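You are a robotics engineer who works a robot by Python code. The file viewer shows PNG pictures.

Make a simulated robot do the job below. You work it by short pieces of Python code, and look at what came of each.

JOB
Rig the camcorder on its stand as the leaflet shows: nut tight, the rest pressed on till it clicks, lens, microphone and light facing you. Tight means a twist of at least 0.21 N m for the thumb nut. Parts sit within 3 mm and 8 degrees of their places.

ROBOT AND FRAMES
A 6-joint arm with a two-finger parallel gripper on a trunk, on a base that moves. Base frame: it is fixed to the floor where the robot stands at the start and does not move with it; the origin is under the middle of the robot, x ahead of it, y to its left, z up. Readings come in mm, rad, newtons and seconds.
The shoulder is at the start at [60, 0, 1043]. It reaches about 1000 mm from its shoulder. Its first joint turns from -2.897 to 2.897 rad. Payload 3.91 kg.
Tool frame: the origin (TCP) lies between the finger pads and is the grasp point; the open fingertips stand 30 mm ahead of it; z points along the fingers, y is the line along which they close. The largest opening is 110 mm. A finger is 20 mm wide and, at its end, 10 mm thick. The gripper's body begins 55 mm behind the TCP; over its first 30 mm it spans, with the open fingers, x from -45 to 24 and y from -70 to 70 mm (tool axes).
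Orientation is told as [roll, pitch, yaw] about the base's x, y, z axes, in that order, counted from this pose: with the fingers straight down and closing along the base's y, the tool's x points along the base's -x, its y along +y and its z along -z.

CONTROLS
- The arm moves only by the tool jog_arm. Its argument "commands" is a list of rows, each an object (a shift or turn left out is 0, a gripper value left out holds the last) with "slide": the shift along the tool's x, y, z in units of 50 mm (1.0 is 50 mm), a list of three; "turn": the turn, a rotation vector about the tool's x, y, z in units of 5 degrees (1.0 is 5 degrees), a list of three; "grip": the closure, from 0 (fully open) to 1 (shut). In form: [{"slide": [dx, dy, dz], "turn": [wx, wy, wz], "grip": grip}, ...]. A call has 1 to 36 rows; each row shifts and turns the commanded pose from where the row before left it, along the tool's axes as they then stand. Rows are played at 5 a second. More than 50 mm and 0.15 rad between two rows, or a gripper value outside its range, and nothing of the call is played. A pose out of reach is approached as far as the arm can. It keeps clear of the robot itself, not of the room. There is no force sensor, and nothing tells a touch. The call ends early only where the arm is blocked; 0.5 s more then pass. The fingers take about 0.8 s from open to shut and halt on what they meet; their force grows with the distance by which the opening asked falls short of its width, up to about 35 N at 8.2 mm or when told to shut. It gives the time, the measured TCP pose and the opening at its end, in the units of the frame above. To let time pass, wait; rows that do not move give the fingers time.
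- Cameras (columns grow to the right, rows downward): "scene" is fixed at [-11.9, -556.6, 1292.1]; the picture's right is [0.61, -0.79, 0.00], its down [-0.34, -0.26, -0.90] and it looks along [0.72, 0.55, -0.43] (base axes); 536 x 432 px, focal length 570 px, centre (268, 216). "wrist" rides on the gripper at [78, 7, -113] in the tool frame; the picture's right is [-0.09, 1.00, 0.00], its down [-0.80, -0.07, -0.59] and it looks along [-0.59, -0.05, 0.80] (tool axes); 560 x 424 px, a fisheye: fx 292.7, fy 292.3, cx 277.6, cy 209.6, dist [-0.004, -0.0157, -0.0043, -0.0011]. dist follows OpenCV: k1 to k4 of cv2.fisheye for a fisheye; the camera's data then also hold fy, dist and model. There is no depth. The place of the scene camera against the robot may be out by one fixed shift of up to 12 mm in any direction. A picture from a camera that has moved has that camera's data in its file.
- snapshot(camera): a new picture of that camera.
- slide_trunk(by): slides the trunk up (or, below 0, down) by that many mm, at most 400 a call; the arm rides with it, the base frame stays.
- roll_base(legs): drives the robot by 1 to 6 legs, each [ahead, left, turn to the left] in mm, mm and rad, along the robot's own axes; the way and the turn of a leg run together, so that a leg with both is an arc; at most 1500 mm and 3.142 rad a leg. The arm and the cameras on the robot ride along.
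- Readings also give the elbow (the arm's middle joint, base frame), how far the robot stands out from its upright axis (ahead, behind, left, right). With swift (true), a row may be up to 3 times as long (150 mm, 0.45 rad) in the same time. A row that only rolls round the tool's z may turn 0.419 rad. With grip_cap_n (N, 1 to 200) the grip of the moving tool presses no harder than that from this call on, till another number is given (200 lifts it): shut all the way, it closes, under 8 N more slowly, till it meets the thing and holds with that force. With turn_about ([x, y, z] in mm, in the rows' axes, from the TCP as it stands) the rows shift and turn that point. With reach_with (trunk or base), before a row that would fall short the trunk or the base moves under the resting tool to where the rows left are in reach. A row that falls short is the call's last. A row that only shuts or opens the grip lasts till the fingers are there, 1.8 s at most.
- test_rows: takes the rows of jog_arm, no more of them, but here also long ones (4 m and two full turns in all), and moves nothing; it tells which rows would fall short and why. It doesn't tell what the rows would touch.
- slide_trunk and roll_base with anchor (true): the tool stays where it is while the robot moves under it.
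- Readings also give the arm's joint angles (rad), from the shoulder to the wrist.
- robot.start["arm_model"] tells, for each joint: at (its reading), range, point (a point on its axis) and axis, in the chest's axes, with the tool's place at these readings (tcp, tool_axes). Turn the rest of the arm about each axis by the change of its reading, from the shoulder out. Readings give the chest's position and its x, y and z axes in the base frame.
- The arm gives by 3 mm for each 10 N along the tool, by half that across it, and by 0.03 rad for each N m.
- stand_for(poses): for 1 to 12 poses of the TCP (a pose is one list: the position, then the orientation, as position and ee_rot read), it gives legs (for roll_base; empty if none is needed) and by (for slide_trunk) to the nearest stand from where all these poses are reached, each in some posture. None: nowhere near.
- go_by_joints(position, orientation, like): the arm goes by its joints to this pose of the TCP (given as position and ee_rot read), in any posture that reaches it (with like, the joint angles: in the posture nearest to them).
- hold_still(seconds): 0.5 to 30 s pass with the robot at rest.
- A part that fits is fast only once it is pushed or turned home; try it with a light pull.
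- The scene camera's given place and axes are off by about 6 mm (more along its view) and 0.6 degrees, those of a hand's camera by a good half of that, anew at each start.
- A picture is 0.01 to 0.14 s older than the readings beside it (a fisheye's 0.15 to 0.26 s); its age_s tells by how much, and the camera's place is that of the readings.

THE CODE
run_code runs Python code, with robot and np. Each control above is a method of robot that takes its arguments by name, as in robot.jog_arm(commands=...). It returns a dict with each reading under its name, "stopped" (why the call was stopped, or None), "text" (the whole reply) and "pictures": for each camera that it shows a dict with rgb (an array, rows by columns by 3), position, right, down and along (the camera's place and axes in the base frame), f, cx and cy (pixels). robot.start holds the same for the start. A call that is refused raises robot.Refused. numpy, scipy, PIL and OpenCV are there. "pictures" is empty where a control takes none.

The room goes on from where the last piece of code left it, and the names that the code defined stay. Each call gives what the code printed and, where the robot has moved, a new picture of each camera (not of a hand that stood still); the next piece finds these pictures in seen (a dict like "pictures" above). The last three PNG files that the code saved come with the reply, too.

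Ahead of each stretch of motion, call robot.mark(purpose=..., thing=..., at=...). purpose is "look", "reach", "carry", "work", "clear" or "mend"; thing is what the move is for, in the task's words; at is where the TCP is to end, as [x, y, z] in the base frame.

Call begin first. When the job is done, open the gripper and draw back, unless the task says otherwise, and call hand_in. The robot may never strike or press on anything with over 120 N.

Request:
begin()

```text
The code runs in /workdir/runs/start0.
time_s: 0.0
position: [449.9, 222.9, 1022.1]
ee_rot: [0.001, 0.002, -0.001]
finger_gap: 109.8
joint angles: [-0.665, 0.478, 0.0, 1.602, 0.0, 1.059, 0.665]
elbow: [180.1, 96.2, 1448.0]
trunk travel left (down, up): [-458.0, 82.0]
robot x, y, heading: [-4.2, 0.7, 0.003]
stands out: [500.0, 280.0, 330.0, 280.0]
chest position: [1.1, 1.5, 1043.3]
chest axes: [[1.0, 0.0, -0.0007], [0.0, 1.0, -0.0008], [0.0007, 0.0008, 1.0]]
at 0 s; pictures: scene, wrist
```

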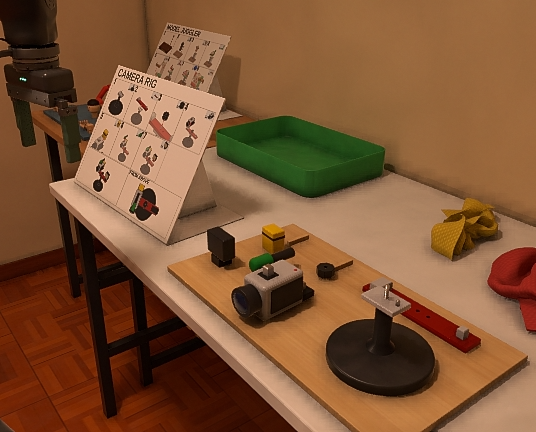

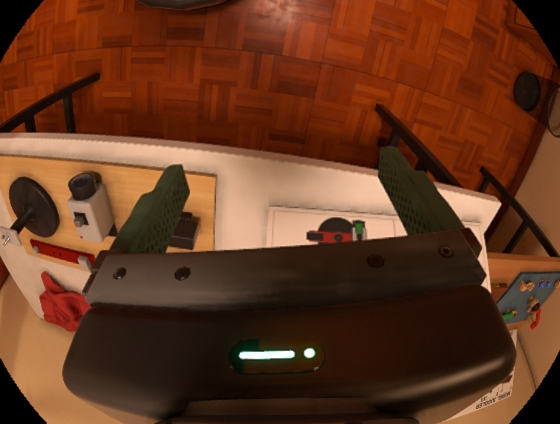

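```python
from PIL import Image
import cv2
print(robot.start.keys())
for k,v in robot.start.items():
    if k!='pictures': print(k, v)
for n,p in robot.start['pictures'].items():
    print(n,{k:v for k,v in p.items() if k!='rgb'})
def crop(p,box,s,name):
    rgb=p['rgb'] if isinstance(p,dict) else p
    im=Image.fromarray(rgb).crop(box)
    im=im.resize((int(im.width*s),int(im.height*s)),Image.LANCZOS); im.save(name)
S=robot.start['pictures']['scene']
crop(S,(60,55,240,255),6,'a.png')
crop(S,(160,200,536,432),3.5,'b.png')
```

```text
dict_keys(['stopped', 'text', 'time_s', 'position', 'ee_rot', 'finger_gap', 'joint angles', 'elbow', 'trunk travel left (down, up)', 'robot x, y, heading', 'stands out', 'chest position', 'chest axes', 'pictures', 'arm_model'])
stopped None
text time_s: 0.0
position: [449.9, 222.9, 1022.1]
ee_rot: [0.001, 0.002, -0.001]
finger_gap: 109.8
joint angles: [-0.665, 0.478, 0.0, 1.602, 0.0, 1.059, 0.665]
elbow: [180.1, 96.2, 1448.0]
trunk travel left (down, up): [-458.0, 82.0]
robot x, y, heading: [-4.2, 0.7, 0.003]
stands out: [500.0, 280.0, 330.0, 280.0]
chest position: [1.1, 1.5, 1043.3]
chest axes: [[1.0, 0.0, -0.0007], [0.0, 1.0, -0.0008], [0.0007, 0.0008, 1.0]]
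time_s 0.0
position [449.9, 222.9, 1022.1]
ee_rot [0.001, 0.002, -0.001]
finger_gap 109.8
joint angles [-0.665, 0.478, 0.0, 1.602, 0.0, 1.059, 0.665]
elbow [180.1, 96.2, 1448.0]
trunk travel left (down, up) [-458.0, 82.0]
robot x, y, heading [-4.2, 0.7, 0.003]
stands out [500.0, 280.0, 330.0, 280.0]
chest position [1.1, 1.5, 1043.3]
chest axes [[1.0, 0.0, -0.0007], [0.0, 1.0, -0.0008], [0.0007, 0.0008, 1.0]]
arm_model {'at': [-0.6641, 0.47909, 0.0, 1.60274, 0.0, 1.05976, 0.6641], 'range': [[-2.86234, 2.86234], [-1.46608, 2.05949], [0.0, 0.0], [0.03491, 2.6529], [-2.86234, 2.86234], [-2.00713, 2.00713], [-3.00197, 3.00197]], 'point': [[59.4, -0.7, -179.8], [59.3, -0.9, 0.2], [106.0, 35.7, 114.7], [180.2, 93.6, 405.0], [240.1, 140.6, 305.1], [448.4, 221.0, 185.6], [448.5, 221.1, 115.6]], 'axis': [[0.0007, 0.0008, -1.0], [-0.6164, 0.7875, 0.0002], [0.0, 0.0, 0.0], [-0.6164, 0.7875, 0.0002], [0.6872, 0.538, -0.4881], [-0.6164, 0.7874, 0.0002], [0.0008, 0.0008, -1.0]], 'slides': [False, False, False, False, False, False, False], 'tcp': [448.6, 221.2, -19.4], 'tool_axes': [[-1.0, 0.0, -0.0008], [0.0, 1.0, 0.0008], [0.0008, 0.0008, -1.0]]}
scene {'position': array([ -11.9, -556.6, 1292.1]), 'right': array([ 0.6098, -0.7925,  0.    ]), 'down': array([-0.3374, -0.2596, -0.9049]), 'along': array([ 0.7171,  0.5518, -0.4257]), 'f': 570.4, 'cx': 268.0, 'cy': 216.0, 'age_s': 0.131}
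wrist {'position': array([ 372.4,  229.6, 1135.6]), 'right': array([ 0.0871,  0.9962, -0.0018]), 'down': array([ 0.8015, -0.069 ,  0.594 ]), 'along': array([ 0.5916, -0.0531, -0.8044]), 'f': 292.7, 'cx': 277.6, 'cy': 209.6, 'fy': 292.3, 'dist': array([-0.004 , -0.0157, -0.0043, -0.0011]), 'model': 'fisheye', 'age_s': 0.191}
at 0 s; pictures: a.png, b.png
```

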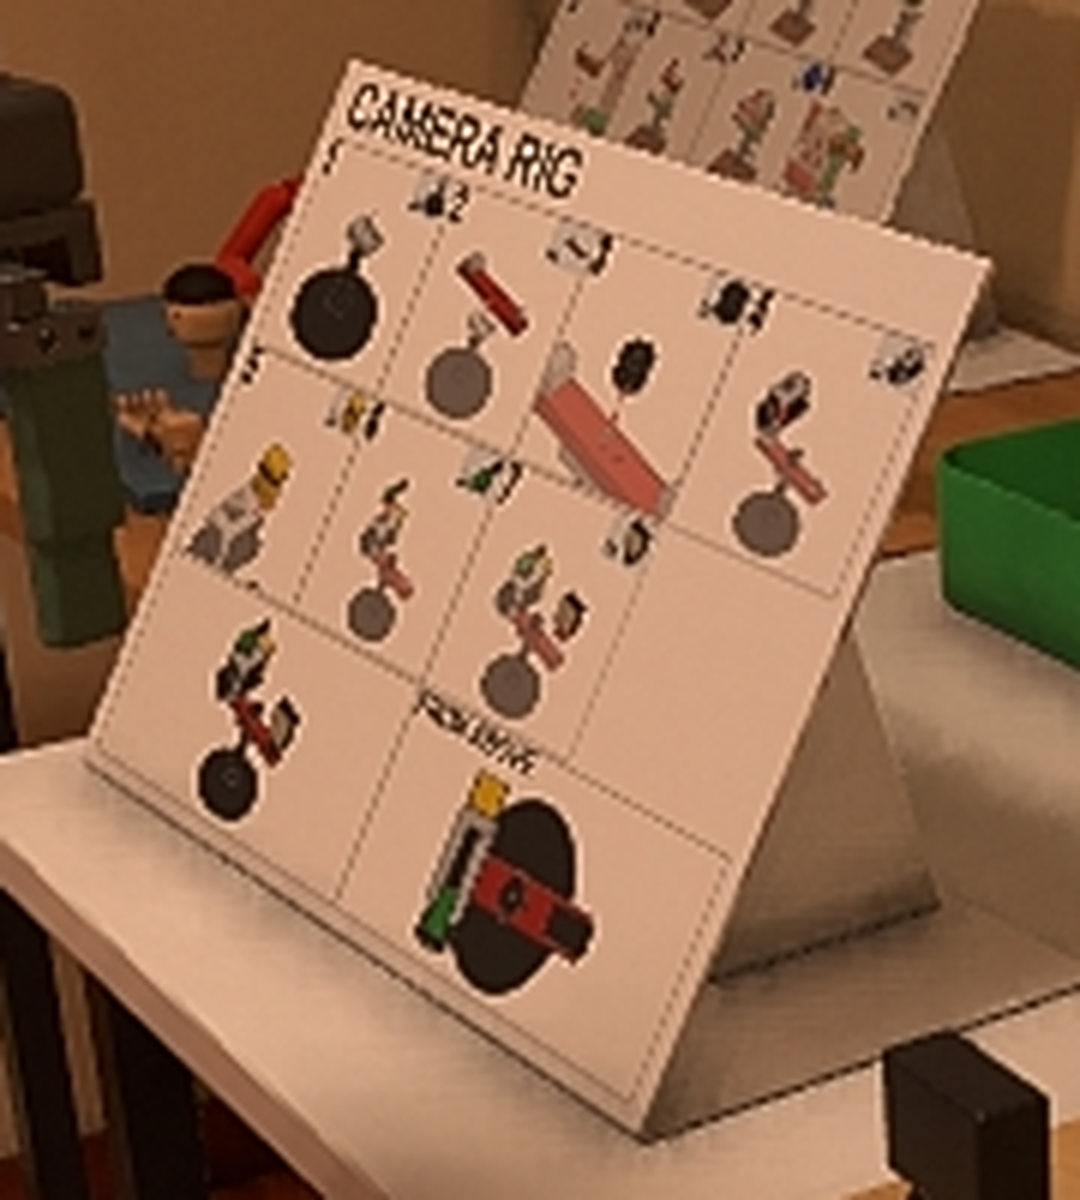

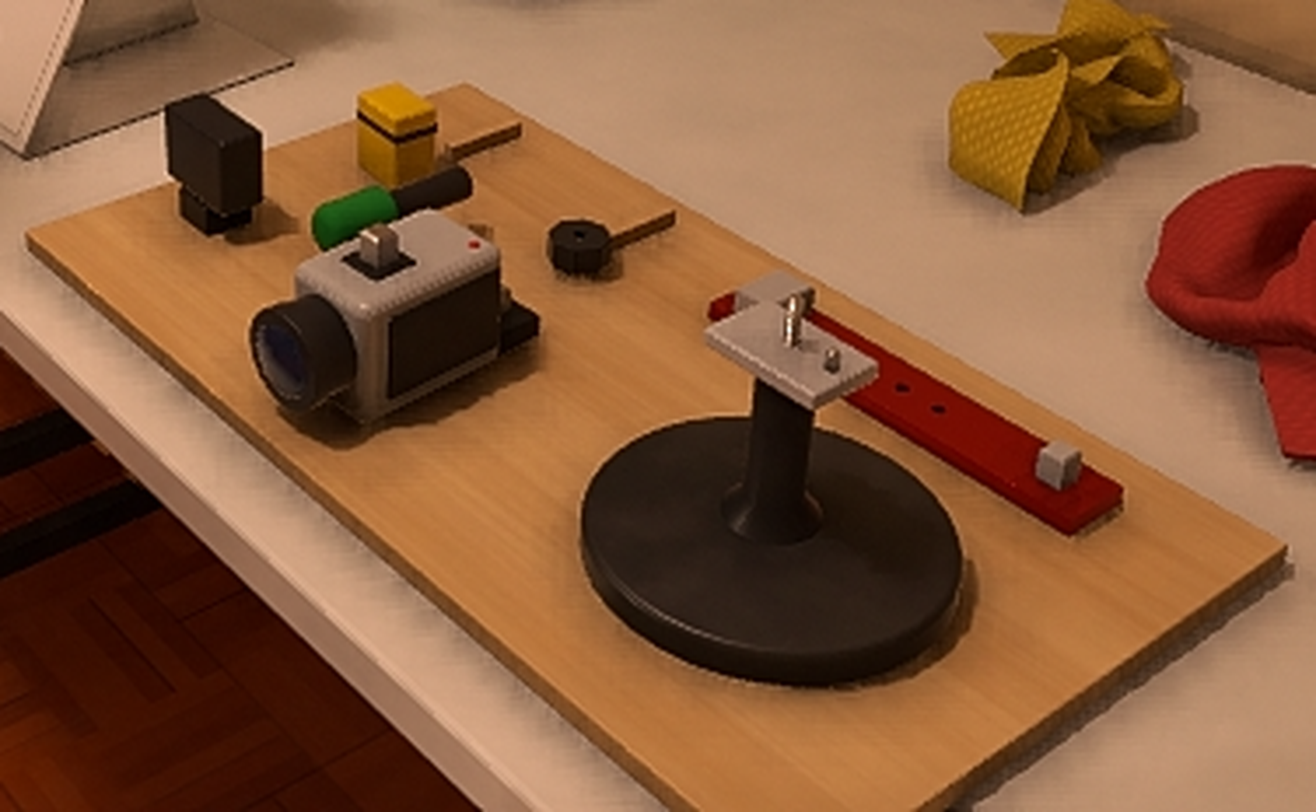

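```python
W=robot.start['pictures']['wrist']
crop(W,(0,120,280,340),5,'a.png')
src=np.float32([[60+353/6,55+60/6],[60+992/6,55+262/6],[60+645/6,55+1138/6],[60+82/6,55+752/6]])-0.5
dst=np.float32([[0,0],[1200,0],[1200,1100],[0,1100]])
H=cv2.getPerspectiveTransform(src,dst)
Image.fromarray(cv2.warpPerspective(S['rgb'],H,(1200,1100),flags=cv2.INTER_CUBIC)).save('b.png')
crop(W,(250,170,520,270),5,'c.png')
```

```text
at 0 s; pictures: a.png, b.png, c.png
```

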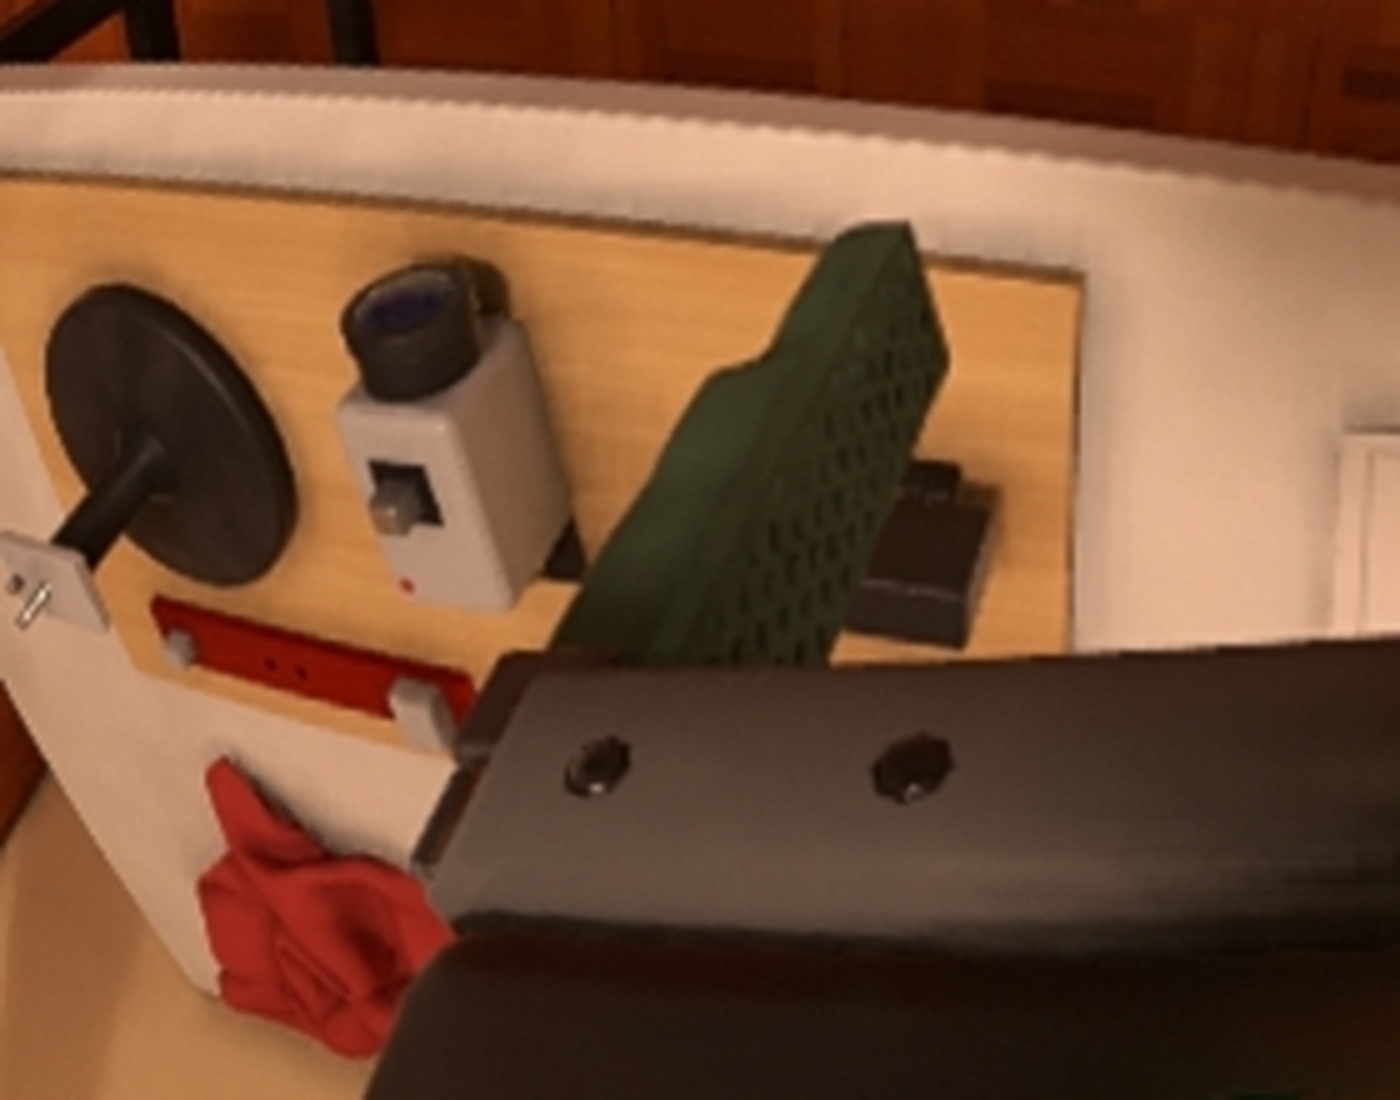

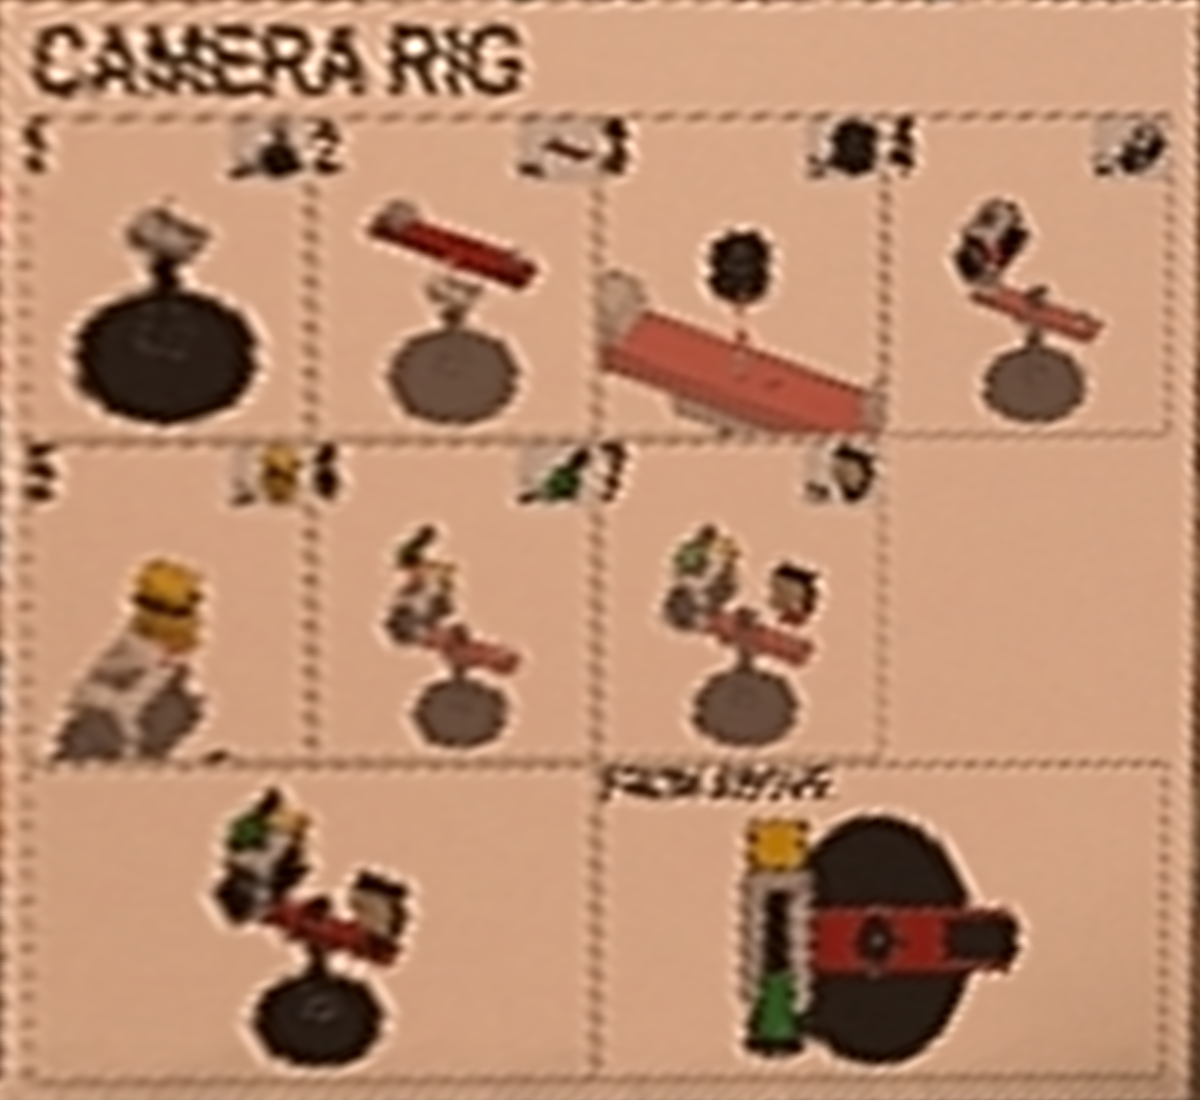

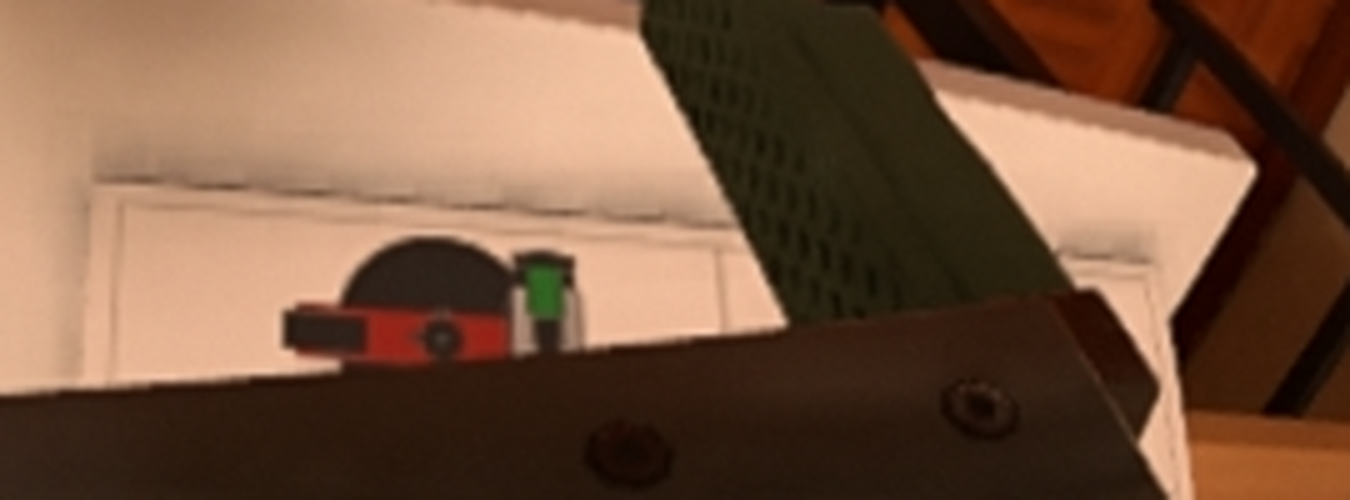

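```python
from scipy.spatial.transform import Rotation as Rot
from scipy.optimize import least_squares
np.set_printoptions(precision=2,suppress=True,linewidth=160)
def camR(p):
    R=np.array([p['right'],p['down'],p['along']],float).T
    U,_,Vt=np.linalg.svd(R); return U@Vt
def ray(p,uv):
    u,v=uv
    x=(u-p['cx'])/p['f']; y=(v-p['cy'])/p.get('fy',p['f'])
    if p.get('model')=='fisheye':
        k=p['dist']; rd=np.hypot(x,y); th=rd
        for _ in range(20):
            th=rd/(1+k[0]*th**2+k[1]*th**4+k[2]*th**6+k[3]*th**8)
        d=np.array([np.sin(th)*x/max(rd,1e-9),np.sin(th)*y/max(rd,1e-9),np.cos(th)])
    else:
        d=np.array([x,y,1.]); d/=np.linalg.norm(d)
    return np.array(p['position'],float),camR(p)@d
def proj(p,X):
    X=np.asarray(X,float)
    c=(X-np.array(p['position']))@camR(p)
    if p.get('model')=='fisheye':
        k=p['dist']; r=np.hypot(c[...,0],c[...,1]); th=np.arctan2(r,c[...,2])
        rd=th*(1+k[0]*th**2+k[1]*th**4+k[2]*th**6+k[3]*th**8)
        s=rd/np.maximum(r,1e-9)
        return np.stack([p['cx']+p['f']*c[...,0]*s,p['cy']+p['fy']*c[...,1]*s],-1)
    return np.stack([p['cx']+p['f']*c[...,0]/c[...,2],p['cy']+p['f']*c[...,1]/c[...,2]],-1)
def onz(p,uv,z):
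    o,d=ray(p,uv); return o+d*(z-o[2])/d[2]
def tri(obs):
    A=np.zeros((3,3));b=np.zeros(3)
    for p,uv in obs:
        o,d=ray(p,uv);M=np.eye(3)-np.outer(d,d);A+=M;b+=M@o
    X=np.linalg.solve(A,b)
    return X,[np.round(proj(p,X)-np.array(uv),1) for p,uv in obs]
sb=lambda x,y:(160+x/3.5-.5,200+y/3.5-.5)
wa=lambda x,y:(x/5-.5,120+y/5-.5)
pts={'board near left':(sb(27,234),wa(1083,280)),
'reddot':(sb(474,244),wa(407,585)),
'stud top':(sb(793,297),wa(22,622)),
'pin top':(sb(832,352),wa(12,585)),
'hole1':(sb(901,387),wa(301,672)),
'hole2':(sb(937,408),wa(271,663)),
'lightpeg':(sb(1059,450),wa(178,655)),
'shoe peg':(sb(378,231),wa(390,518)),
'lens':(sb(280,362),wa(402,308)),
}
for k,(a,b) in pts.items(): print(k,*tri([(S,a),(W,b)]))
```

```text
board near left [571.99 122.14 777.91] [array([-1.7,  1.5]), array([-0.6,  2.7])]
reddot [ 621.3  -120.93  837.6 ] [array([-0.7,  1.1]), array([-0.2,  1.2])]
stud top [ 586.54 -290.45  893.  ] [array([-0.3,  0.6]), array([-0.1,  0.4])]
pin top [ 581.19 -310.13  878.79] [array([-0.5,  1. ]), array([-0.1,  0.7])]
hole1 [ 714.71 -288.77  781.77] [array([-0.3,  0.6]), array([-0.1,  0.5])]
hole2 [ 709.82 -307.79  781.39] [array([-0.4,  0.7]), array([-0.1,  0.5])]
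lightpeg [ 696.85 -365.22  791.7 ] [array([-0.6,  1. ]), array([-0.1,  0.7])]
shoe peg [583.44 -95.64 852.12] [array([-1. ,  1.5]), array([-0.3,  1.7])]
lens [530.18 -86.25 811.96] [array([ 0.3, -0.3]), array([ 0.1, -0.4])]
at 0 s; pictures: none, as the robot has not moved
```

```python
def ortho(p,z,xr,yr,s,name=None,grid=10,lab=50):
    # image: up = +x, left = +y
    xs=np.arange(xr[1],xr[0],-1/s); ys=np.arange(yr[1],yr[0],-1/s)
    Y,X=np.meshgrid(ys,xs)
    uv=proj(p,np.stack([X,Y,np.full_like(X,z)],-1)).astype(np.float32)
    im=cv2.remap(p['rgb'],uv[...,0],uv[...,1],cv2.INTER_CUBIC)
    im=np.ascontiguousarray((255*(im/255.)**0.7).astype(np.uint8))
    if grid:
        for x in np.arange(np.ceil(xr[0]/grid)*grid,xr[1],grid):
            r=int(round((xr[1]-x)*s))
            for y in np.arange(np.ceil(yr[0]/grid)*grid,yr[1],grid):
                c=int(round((yr[1]-y)*s))
                cv2.circle(im,(c,r),2 if (x%lab==0 and y%lab==0) else 1,(0,255,255),-1)
            if x%lab==0: cv2.putText(im,str(int(x)),(2,r),0,0.45,(0,0,255),1)
        for y in np.arange(np.ceil(yr[0]/lab)*lab,yr[1],lab):
            cv2.putText(im,str(int(y)),(int((yr[1]-y)*s),12),0,0.45,(0,0,255),1)
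    if name: Image.fromarray(im).save(name)
    return im
ortho(S,775,(440,880),(-480,180),2,'a.png',grid=50);
ortho(W,775,(440,880),(-480,180),2,'b.png',grid=50);
for k,uv in {'bNL':sb(27,234),'bFL':sb(468,84),'bFR':sb(1286,547)}.items(): print(k,onz(S,uv,775))
```

```text
bNL [580.89 127.56 775.  ]
bFL [862.12  50.03 775.  ]
bFR [ 715.9  -454.03  775.  ]
at 0 s; pictures: a.png, b.png
```

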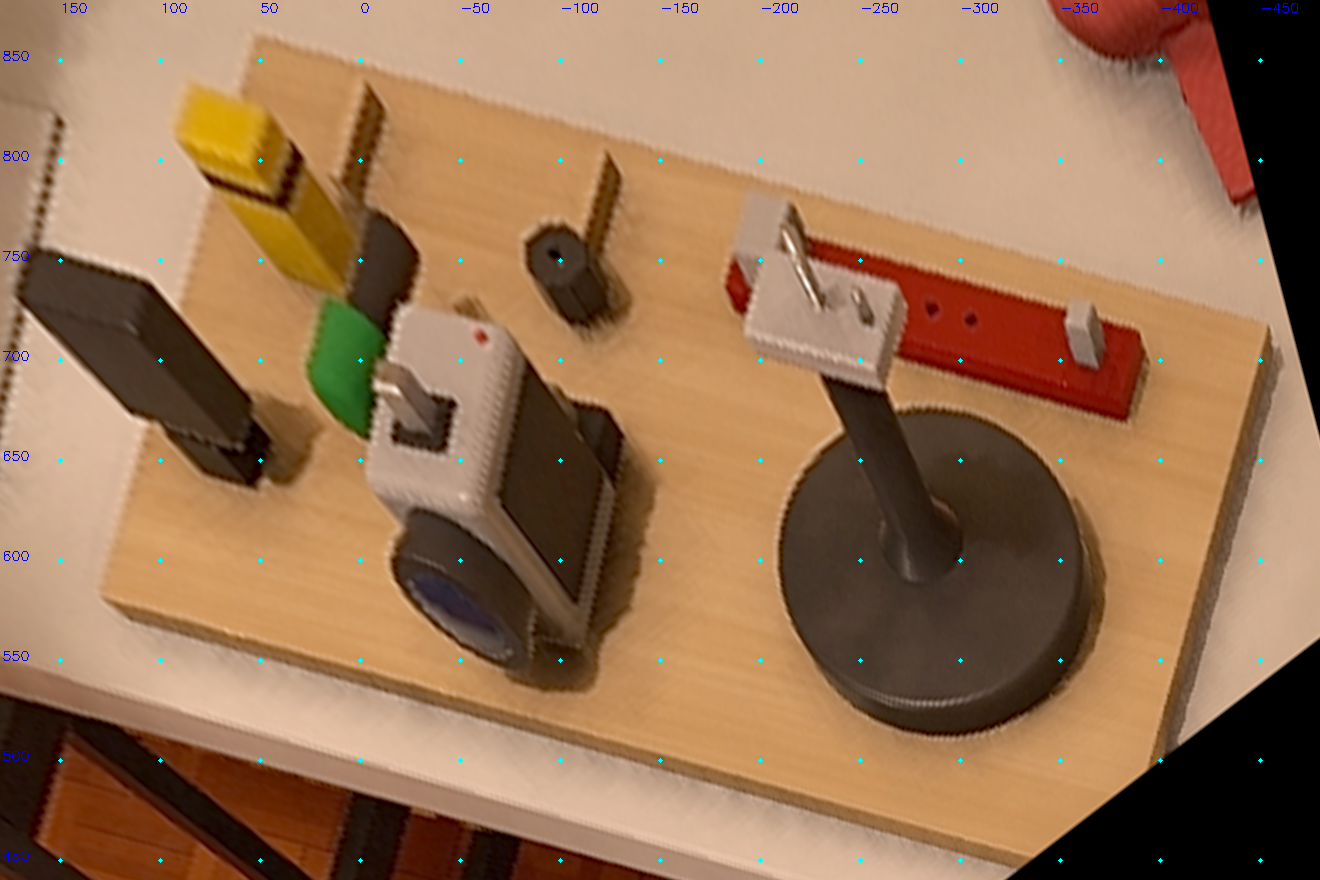

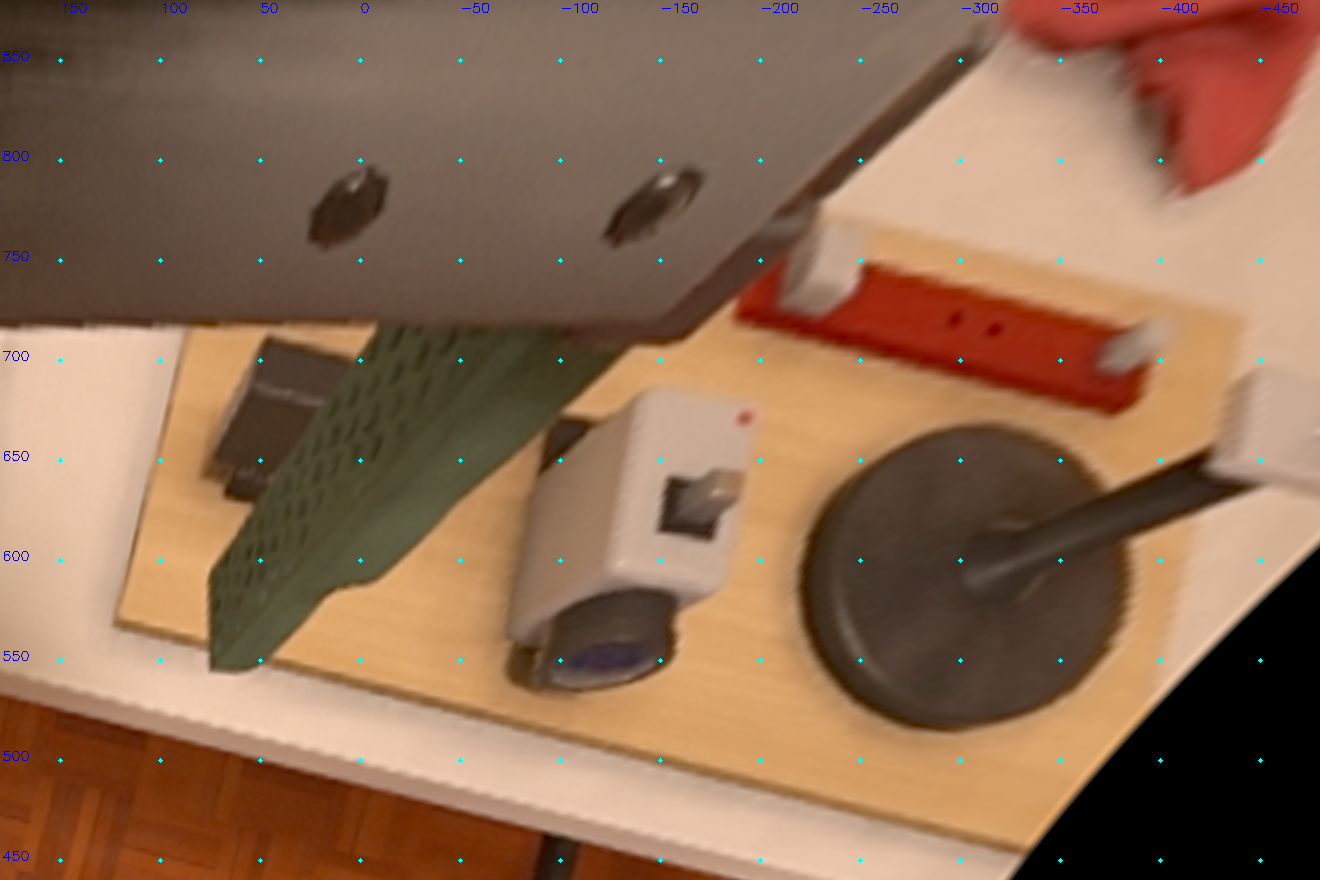

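```python
BR,e=tri([(S,src[2]),(W,(250+92/5-.5,170+182/5-.5))]);print(BR,e)
BL,e=tri([(S,src[3]),(W,(250+1152/5-.5,170+262/5-.5))]);print(BL,e)
ex=(BR-BL);ex[2]=0;wl=np.linalg.norm(ex);ex/=wl;print(wl,np.degrees(np.arctan2(ex[0],-ex[1])))
def res(t):
    up=np.array([-ex[1]*np.cos(t[0]),ex[0]*np.cos(t[0]),np.sin(t[0])])*t[1]
    return np.r_[proj(S,BL+up)-src[0],proj(S,BR+up)-src[1]]
r=least_squares(res,[1,250]);t=r.x;up=np.array([-ex[1]*np.cos(t[0]),ex[0]*np.cos(t[0]),np.sin(t[0])])*t[1]
print(np.degrees(t[0]),t[1],r.fun,BL+up,BR+up)
R0=np.diag([-1.,1,-1])
def RofE(e): return Rot.from_euler('xyz',e).as_matrix()@R0
def EofR(R): return Rot.from_matrix(R@R0.T).as_euler('xyz')
def Ryaw(deg): return RofE([0,0,np.radians(deg)])
print(RofE(robot.start['ee_rot']).T@(W['position']-np.array(robot.start['position'])))
print(np.round(RofE(robot.start['ee_rot']).T@camR(W),4).tolist())
import time
s1=robot.snapshot(camera='wrist'); print(s1.keys(), s1['text']); 
print({k:v for k,v in s1['pictures']['wrist'].items() if k!='rgb'})
print(np.std(s1['pictures']['wrist']['rgb'].astype(float)-W['rgb']))
s2=robot.snapshot(camera='scene')
print(np.std(s2['pictures']['scene']['rgb'].astype(float)-S['rgb']))
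```

```text
[635.32 190.19 773.41] [array([-1.5,  1.5]), array([-0.5,  2.6])]
[691.7  570.37 795.21] [array([-3. ,  1.9]), array([-1.4,  4.2])]
384.33662831219834 -8.435508673201214
57.93818499024805 301.25479430353704 [-0.04 -2.33  0.16  1.96] [ 849.89  546.91 1050.51] [ 793.51  166.74 1028.72]
[  77.73    6.74 -113.34]
[[-0.0861, -0.8004, -0.5933], [0.9963, -0.0676, -0.0534], [0.0026, -0.5957, 0.8032]]
dict_keys(['stopped', 'text', 'taken', 'pictures']) taken
{'position': array([ 372.4,  229.6, 1135.6]), 'right': array([ 0.09,  1.  , -0.  ]), 'down': array([ 0.8 , -0.07,  0.59]), 'along': array([ 0.59, -0.05, -0.8 ]), 'f': 292.7, 'cx': 277.6, 'cy': 209.6, 'fy': 292.3, 'dist': array([-0.  , -0.02, -0.  , -0.  ]), 'model': 'fisheye', 'age_s': 0.191}
1.7634051268375095
1.073178702848173
at 0 s; pictures: none, as the robot has not moved
```

```python
import pickle
CMD={'p':np.array(robot.start['position'],float),'R':RofE([0,0,0]),'g':0.0}
LOG=[]   # pictures with readings
LAST={'r':robot.start}
def rec(name,r=None):
    r=r or LAST['r']
    pics=dict(r.get('pictures') or {})
    for c in ('wrist','scene'):
        pics[c]=robot.snapshot(camera=c)['pictures'][c]
    e={'name':name,'W':pics['wrist'],'S':pics['scene'],'p':np.array(r['position']),'R':RofE(r['ee_rot']),'gap':r['finger_gap'],'q':np.array(r['joint angles']),'cp':CMD['p'].copy(),'cR':CMD['R'].copy(),'r':{k:v for k,v in r.items() if k!='pictures'}}
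    LOG.append(e); V[name]=e; return e
V={}
rec('start')
def g_of(gap): return float(np.clip(1-gap/110.,0,1))
def rows_for(poses,p=None,R=None):
    p=CMD['p'] if p is None else p; R=CMD['R'] if R is None else R
    rows=[]
    for (p1,R1,g) in poses:
        row={'slide':(R.T@(p1-p)/50).tolist(),'turn':(np.degrees(Rot.from_matrix(R.T@R1).as_rotvec())/5).tolist()}
        if g is not None: row['grip']=float(g)
        rows.append(row);p,R=p1,R1
    return rows
def play(poses,quiet=False,**kw):
    for i in range(0,len(poses),36):
        ch=poses[i:i+36]
        r=robot.jog_arm(commands=rows_for(ch),**kw)
        CMD['p'],CMD['R']=np.array(ch[-1][0],float),ch[-1][1].copy()
        for c in ch:
            if c[2] is not None: CMD['g']=c[2]
        LAST['r']=r
        if r['stopped']: print('STOPPED',r['stopped'],r['text']); break
    if not quiet: show(r)
    return r
def show(r):
    dp=np.array(r['position'])-CMD['p']; dr=Rot.from_matrix(RofE(r['ee_rot'])@CMD['R'].T).as_rotvec()
    print('t',r['time_s'],'pos',r['position'],'rpy',np.degrees(r['ee_rot']),'gap',r['finger_gap'],'err',dp,'mrad',dr*1000,'q7',r['joint angles'][-1])
def seg(p1,R1=None,gap=None,step=40,rstep=0.13,p0=None,R0_=None,ease=True,n=None):
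    p0=CMD['p'] if p0 is None else np.array(p0,float); Ra=CMD['R'] if R0_ is None else R0_
    p1=np.array(p1,float); R1=Ra if R1 is None else R1
    rv=Rot.from_matrix(Ra.T@R1).as_rotvec()
    m=max(np.linalg.norm(p1-p0)/step,np.linalg.norm(rv)/rstep,1e-6)
    if n is None: n=max(1,int(np.ceil(m*(1.35 if ease else 1))))
    out=[]
    for i in range(1,n+1):
        t=i/n; s=(0.35*t+0.65*(3*t*t-2*t**3)) if ease else t
        out.append((p0+(p1-p0)*s,Ra@Rot.from_rotvec(rv*s).as_matrix(),None if gap is None else g_of(gap)))
    return out
robot.mark(purpose='reach',thing='red bar',at=[714,-289,806])
r=play(seg([520,110,1012],Ryaw(8)))
print(r['text'],list(r['pictures']))
rec('a1');
Image.fromarray(V['a1']['W']['rgb'][::-1,::-1]).resize((1400,1060),Image.LANCZOS).save('a.png')
```

```text
t 2.1 pos [517.4, 110.3, 1012.2] rpy [0.06 0.29 7.79] gap 109.8 err [-2.6  0.3  0.2] mrad [ 0.3   5.09 -3.63] q7 0.237
time_s: 2.1
position: [517.4, 110.3, 1012.2]
ee_rot: [0.001, 0.005, 0.136]
finger_gap: 109.8
joint angles: [-0.374, 0.538, 0.0, 1.545, 0.002, 1.065, 0.237]
elbow: [225.3, 64.9, 1442.0]
joints allow a turn about the tool's z of: [2.793, -3.142]
trunk travel left (down, up): [-458.0, 82.0]
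robot x, y, heading: [-4.2, 0.7, 0.003]
stands out: [566.0, 280.0, 280.0, 280.0]
chest position: [1.4, 1.1, 1043.3]
chest axes: [[1.0, 0.0, -0.001], [0.0, 1.0, -0.0005], [0.001, 0.0005, 1.0]] []
at 2 s; pictures: scene, wrist, a.png
```

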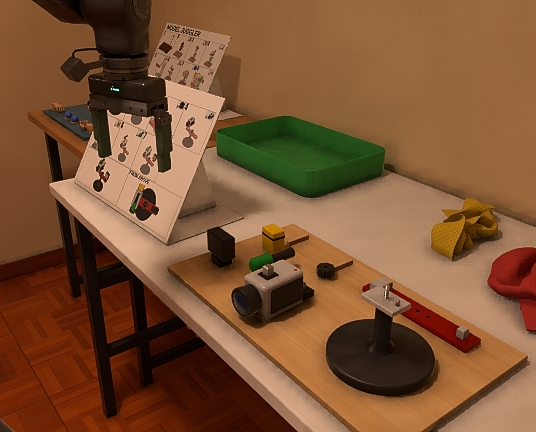

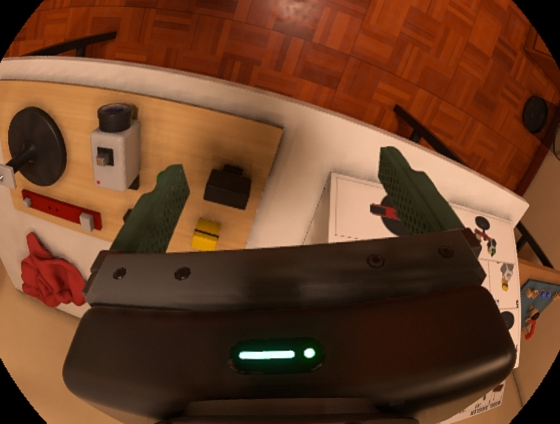

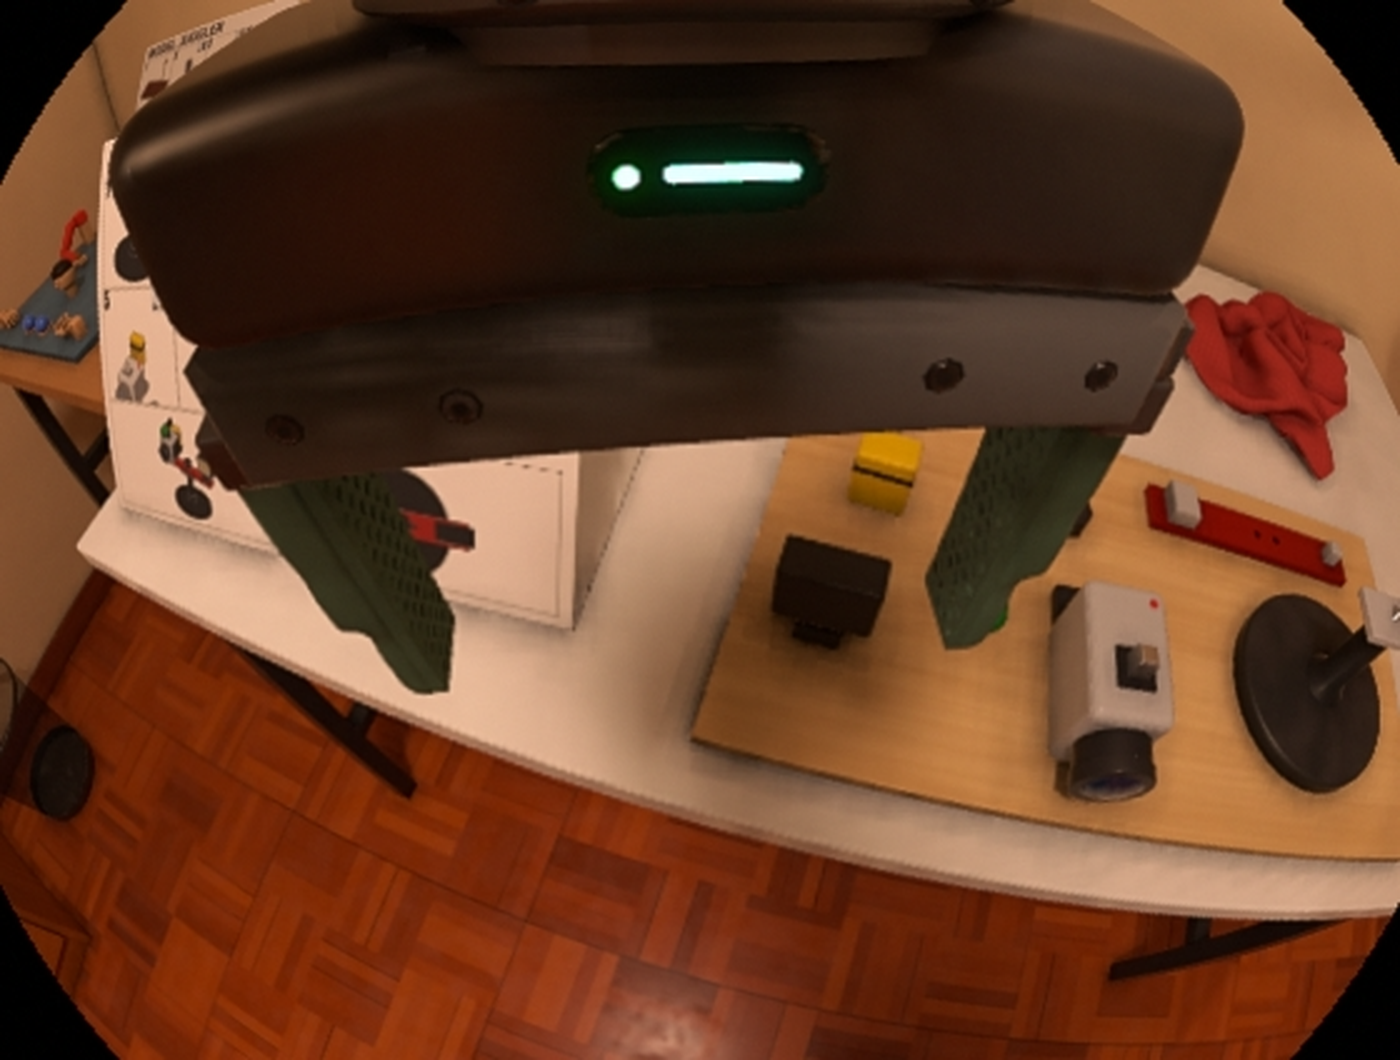

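```python
print(V['a1']['W']['position'],seen['wrist']['position'], V['a1']['p']+V['a1']['R']@np.array([77.73,6.74,-113.34]))
r=play(seg([590,-15,990],Ryaw(27),gap=66))
rec('a2');
print(V['a2']['W']['position'], V['a2']['p']+V['a2']['R']@np.array([77.73,6.74,-113.34]))
def big(name,f='a.png',s=2.5,box=None,gam=0.75):
    a=V[name]['W']['rgb']; a=(255*(a/255.)**gam).astype(np.uint8)
    im=Image.fromarray(a)
    if box: im=im.crop(box)
    im.resize((int(im.width*s),int(im.height*s)),Image.LANCZOS).save(f)
big('a2',box=(0,0,560,280))
```

```text
[ 438.8  106.2 1125.9] [ 438.8  106.2 1125.9] [ 440.05  106.4  1125.93]
t 3.6 pos [588.7, -17.5, 991.3] rpy [ 0.11  0.   27.04] gap 66.1 err [-1.3 -2.5  1.3] mrad [1.78 0.91 0.76] q7 -0.379
[ 515.9  -45.5 1104.9] [ 516.51  -47.04 1104.65]
at 4 s; pictures: scene, wrist, a.png
```

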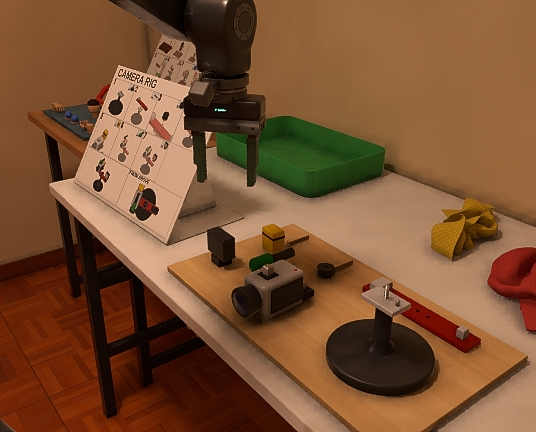

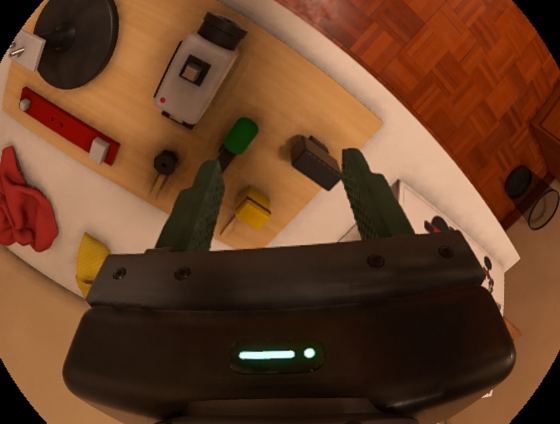

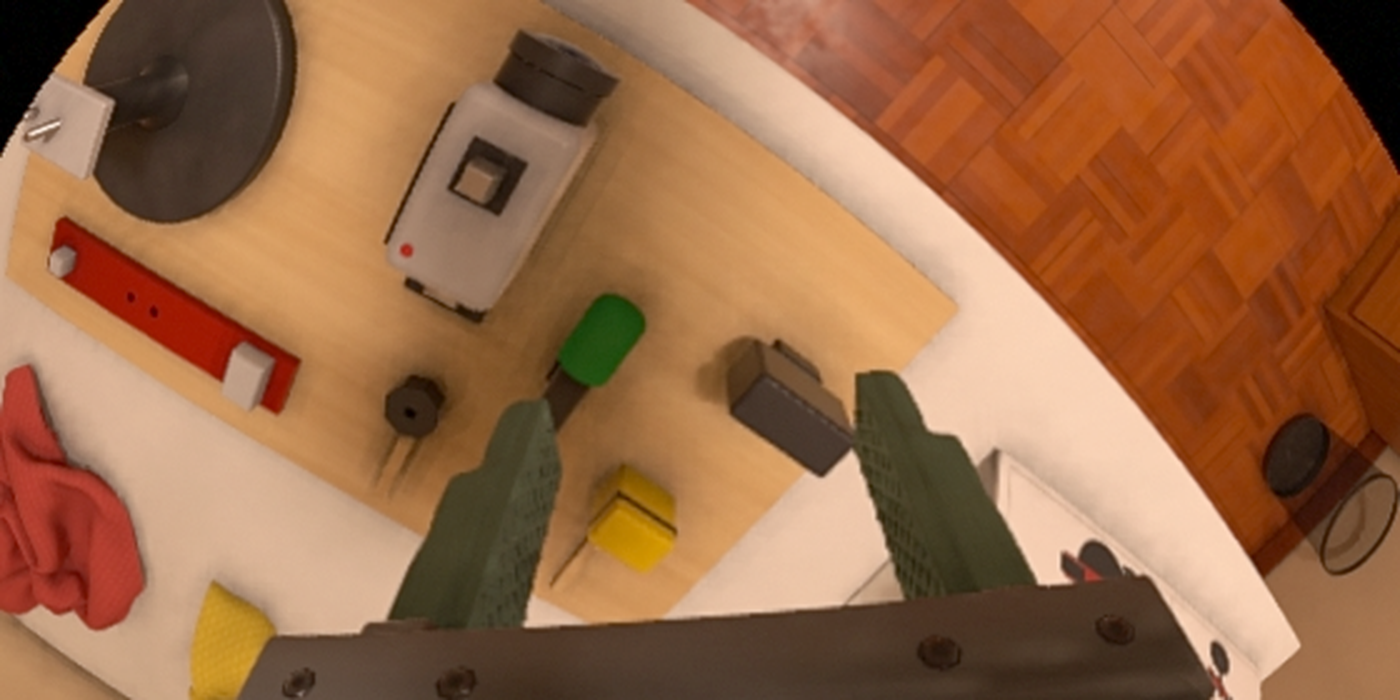

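```python
r=play(seg([655,-150,960],Ryaw(53)))
rec('a3');
print(V['a3']['W']['position'], V['a3']['p']+V['a3']['R']@np.array([77.73,6.74,-113.34]))
big('a3',box=(0,0,560,280))
```

```text
t 5.4 pos [654.4, -151.5, 960.5] rpy [ 0.11 -0.06 53.06] gap 66.1 err [-0.6 -1.5  0.5] mrad [2.   1.   0.98] q7 -1.072
[ 600.8 -211.3 1073.5] [ 602.41 -209.8  1073.78]
at 5 s; pictures: scene, wrist, a.png
```

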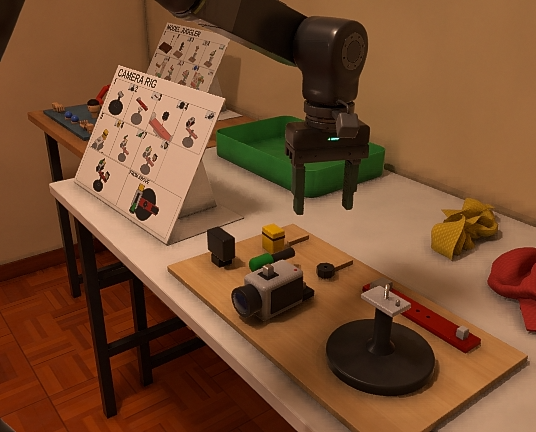

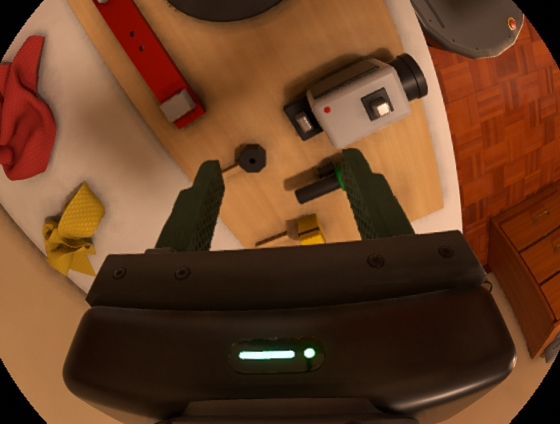

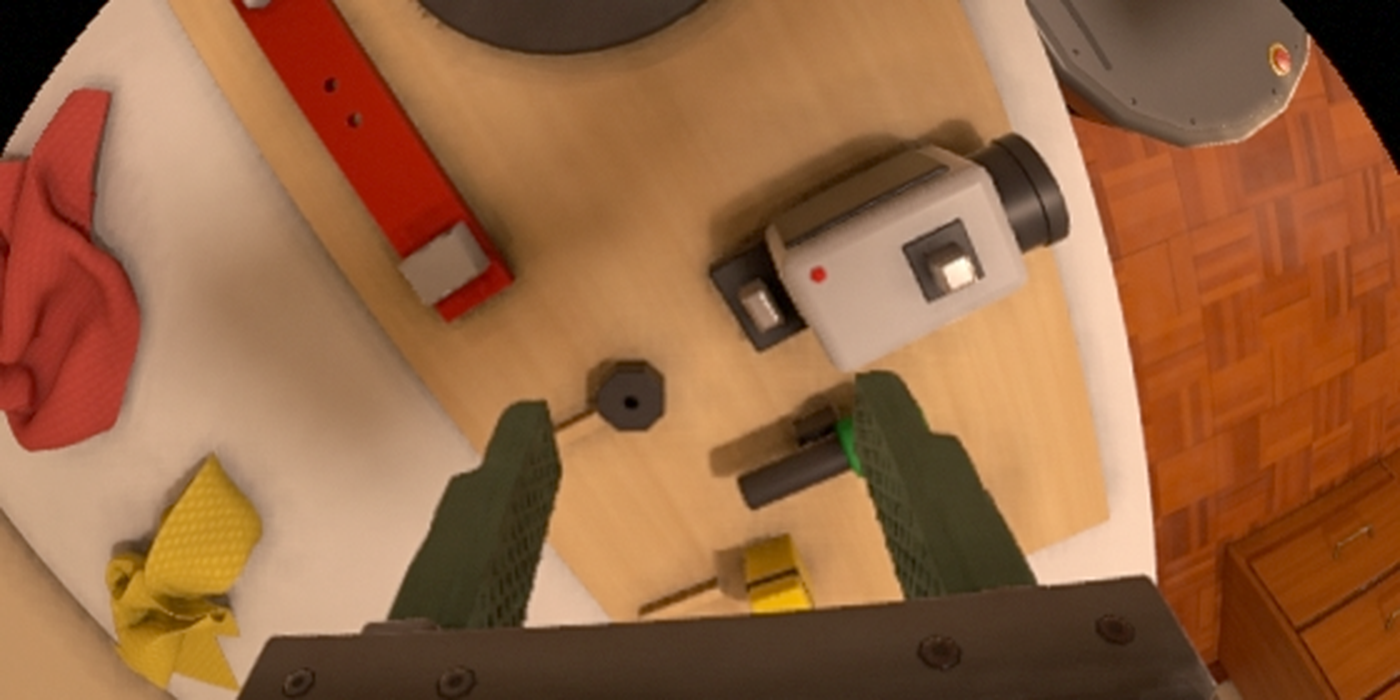

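```python
r=play(seg([703,-272,925],Ryaw(72)))
rec('a4');
print(V['a4']['W']['position'], V['a4']['p']+V['a4']['R']@np.array([77.73,6.74,-113.34]))
big('a4',box=(0,0,560,280))
```

```text
t 7.5 pos [701.4, -273.4, 924.7] rpy [-0.11  0.   71.85] gap 66.1 err [-1.6 -1.4 -0.3] mrad [-0.62 -1.9  -2.64] q7 -1.564
[ 670.6 -345.3 1037.9] [ 670.57 -345.09 1038.03]
at 8 s; pictures: scene, wrist, a.png
```

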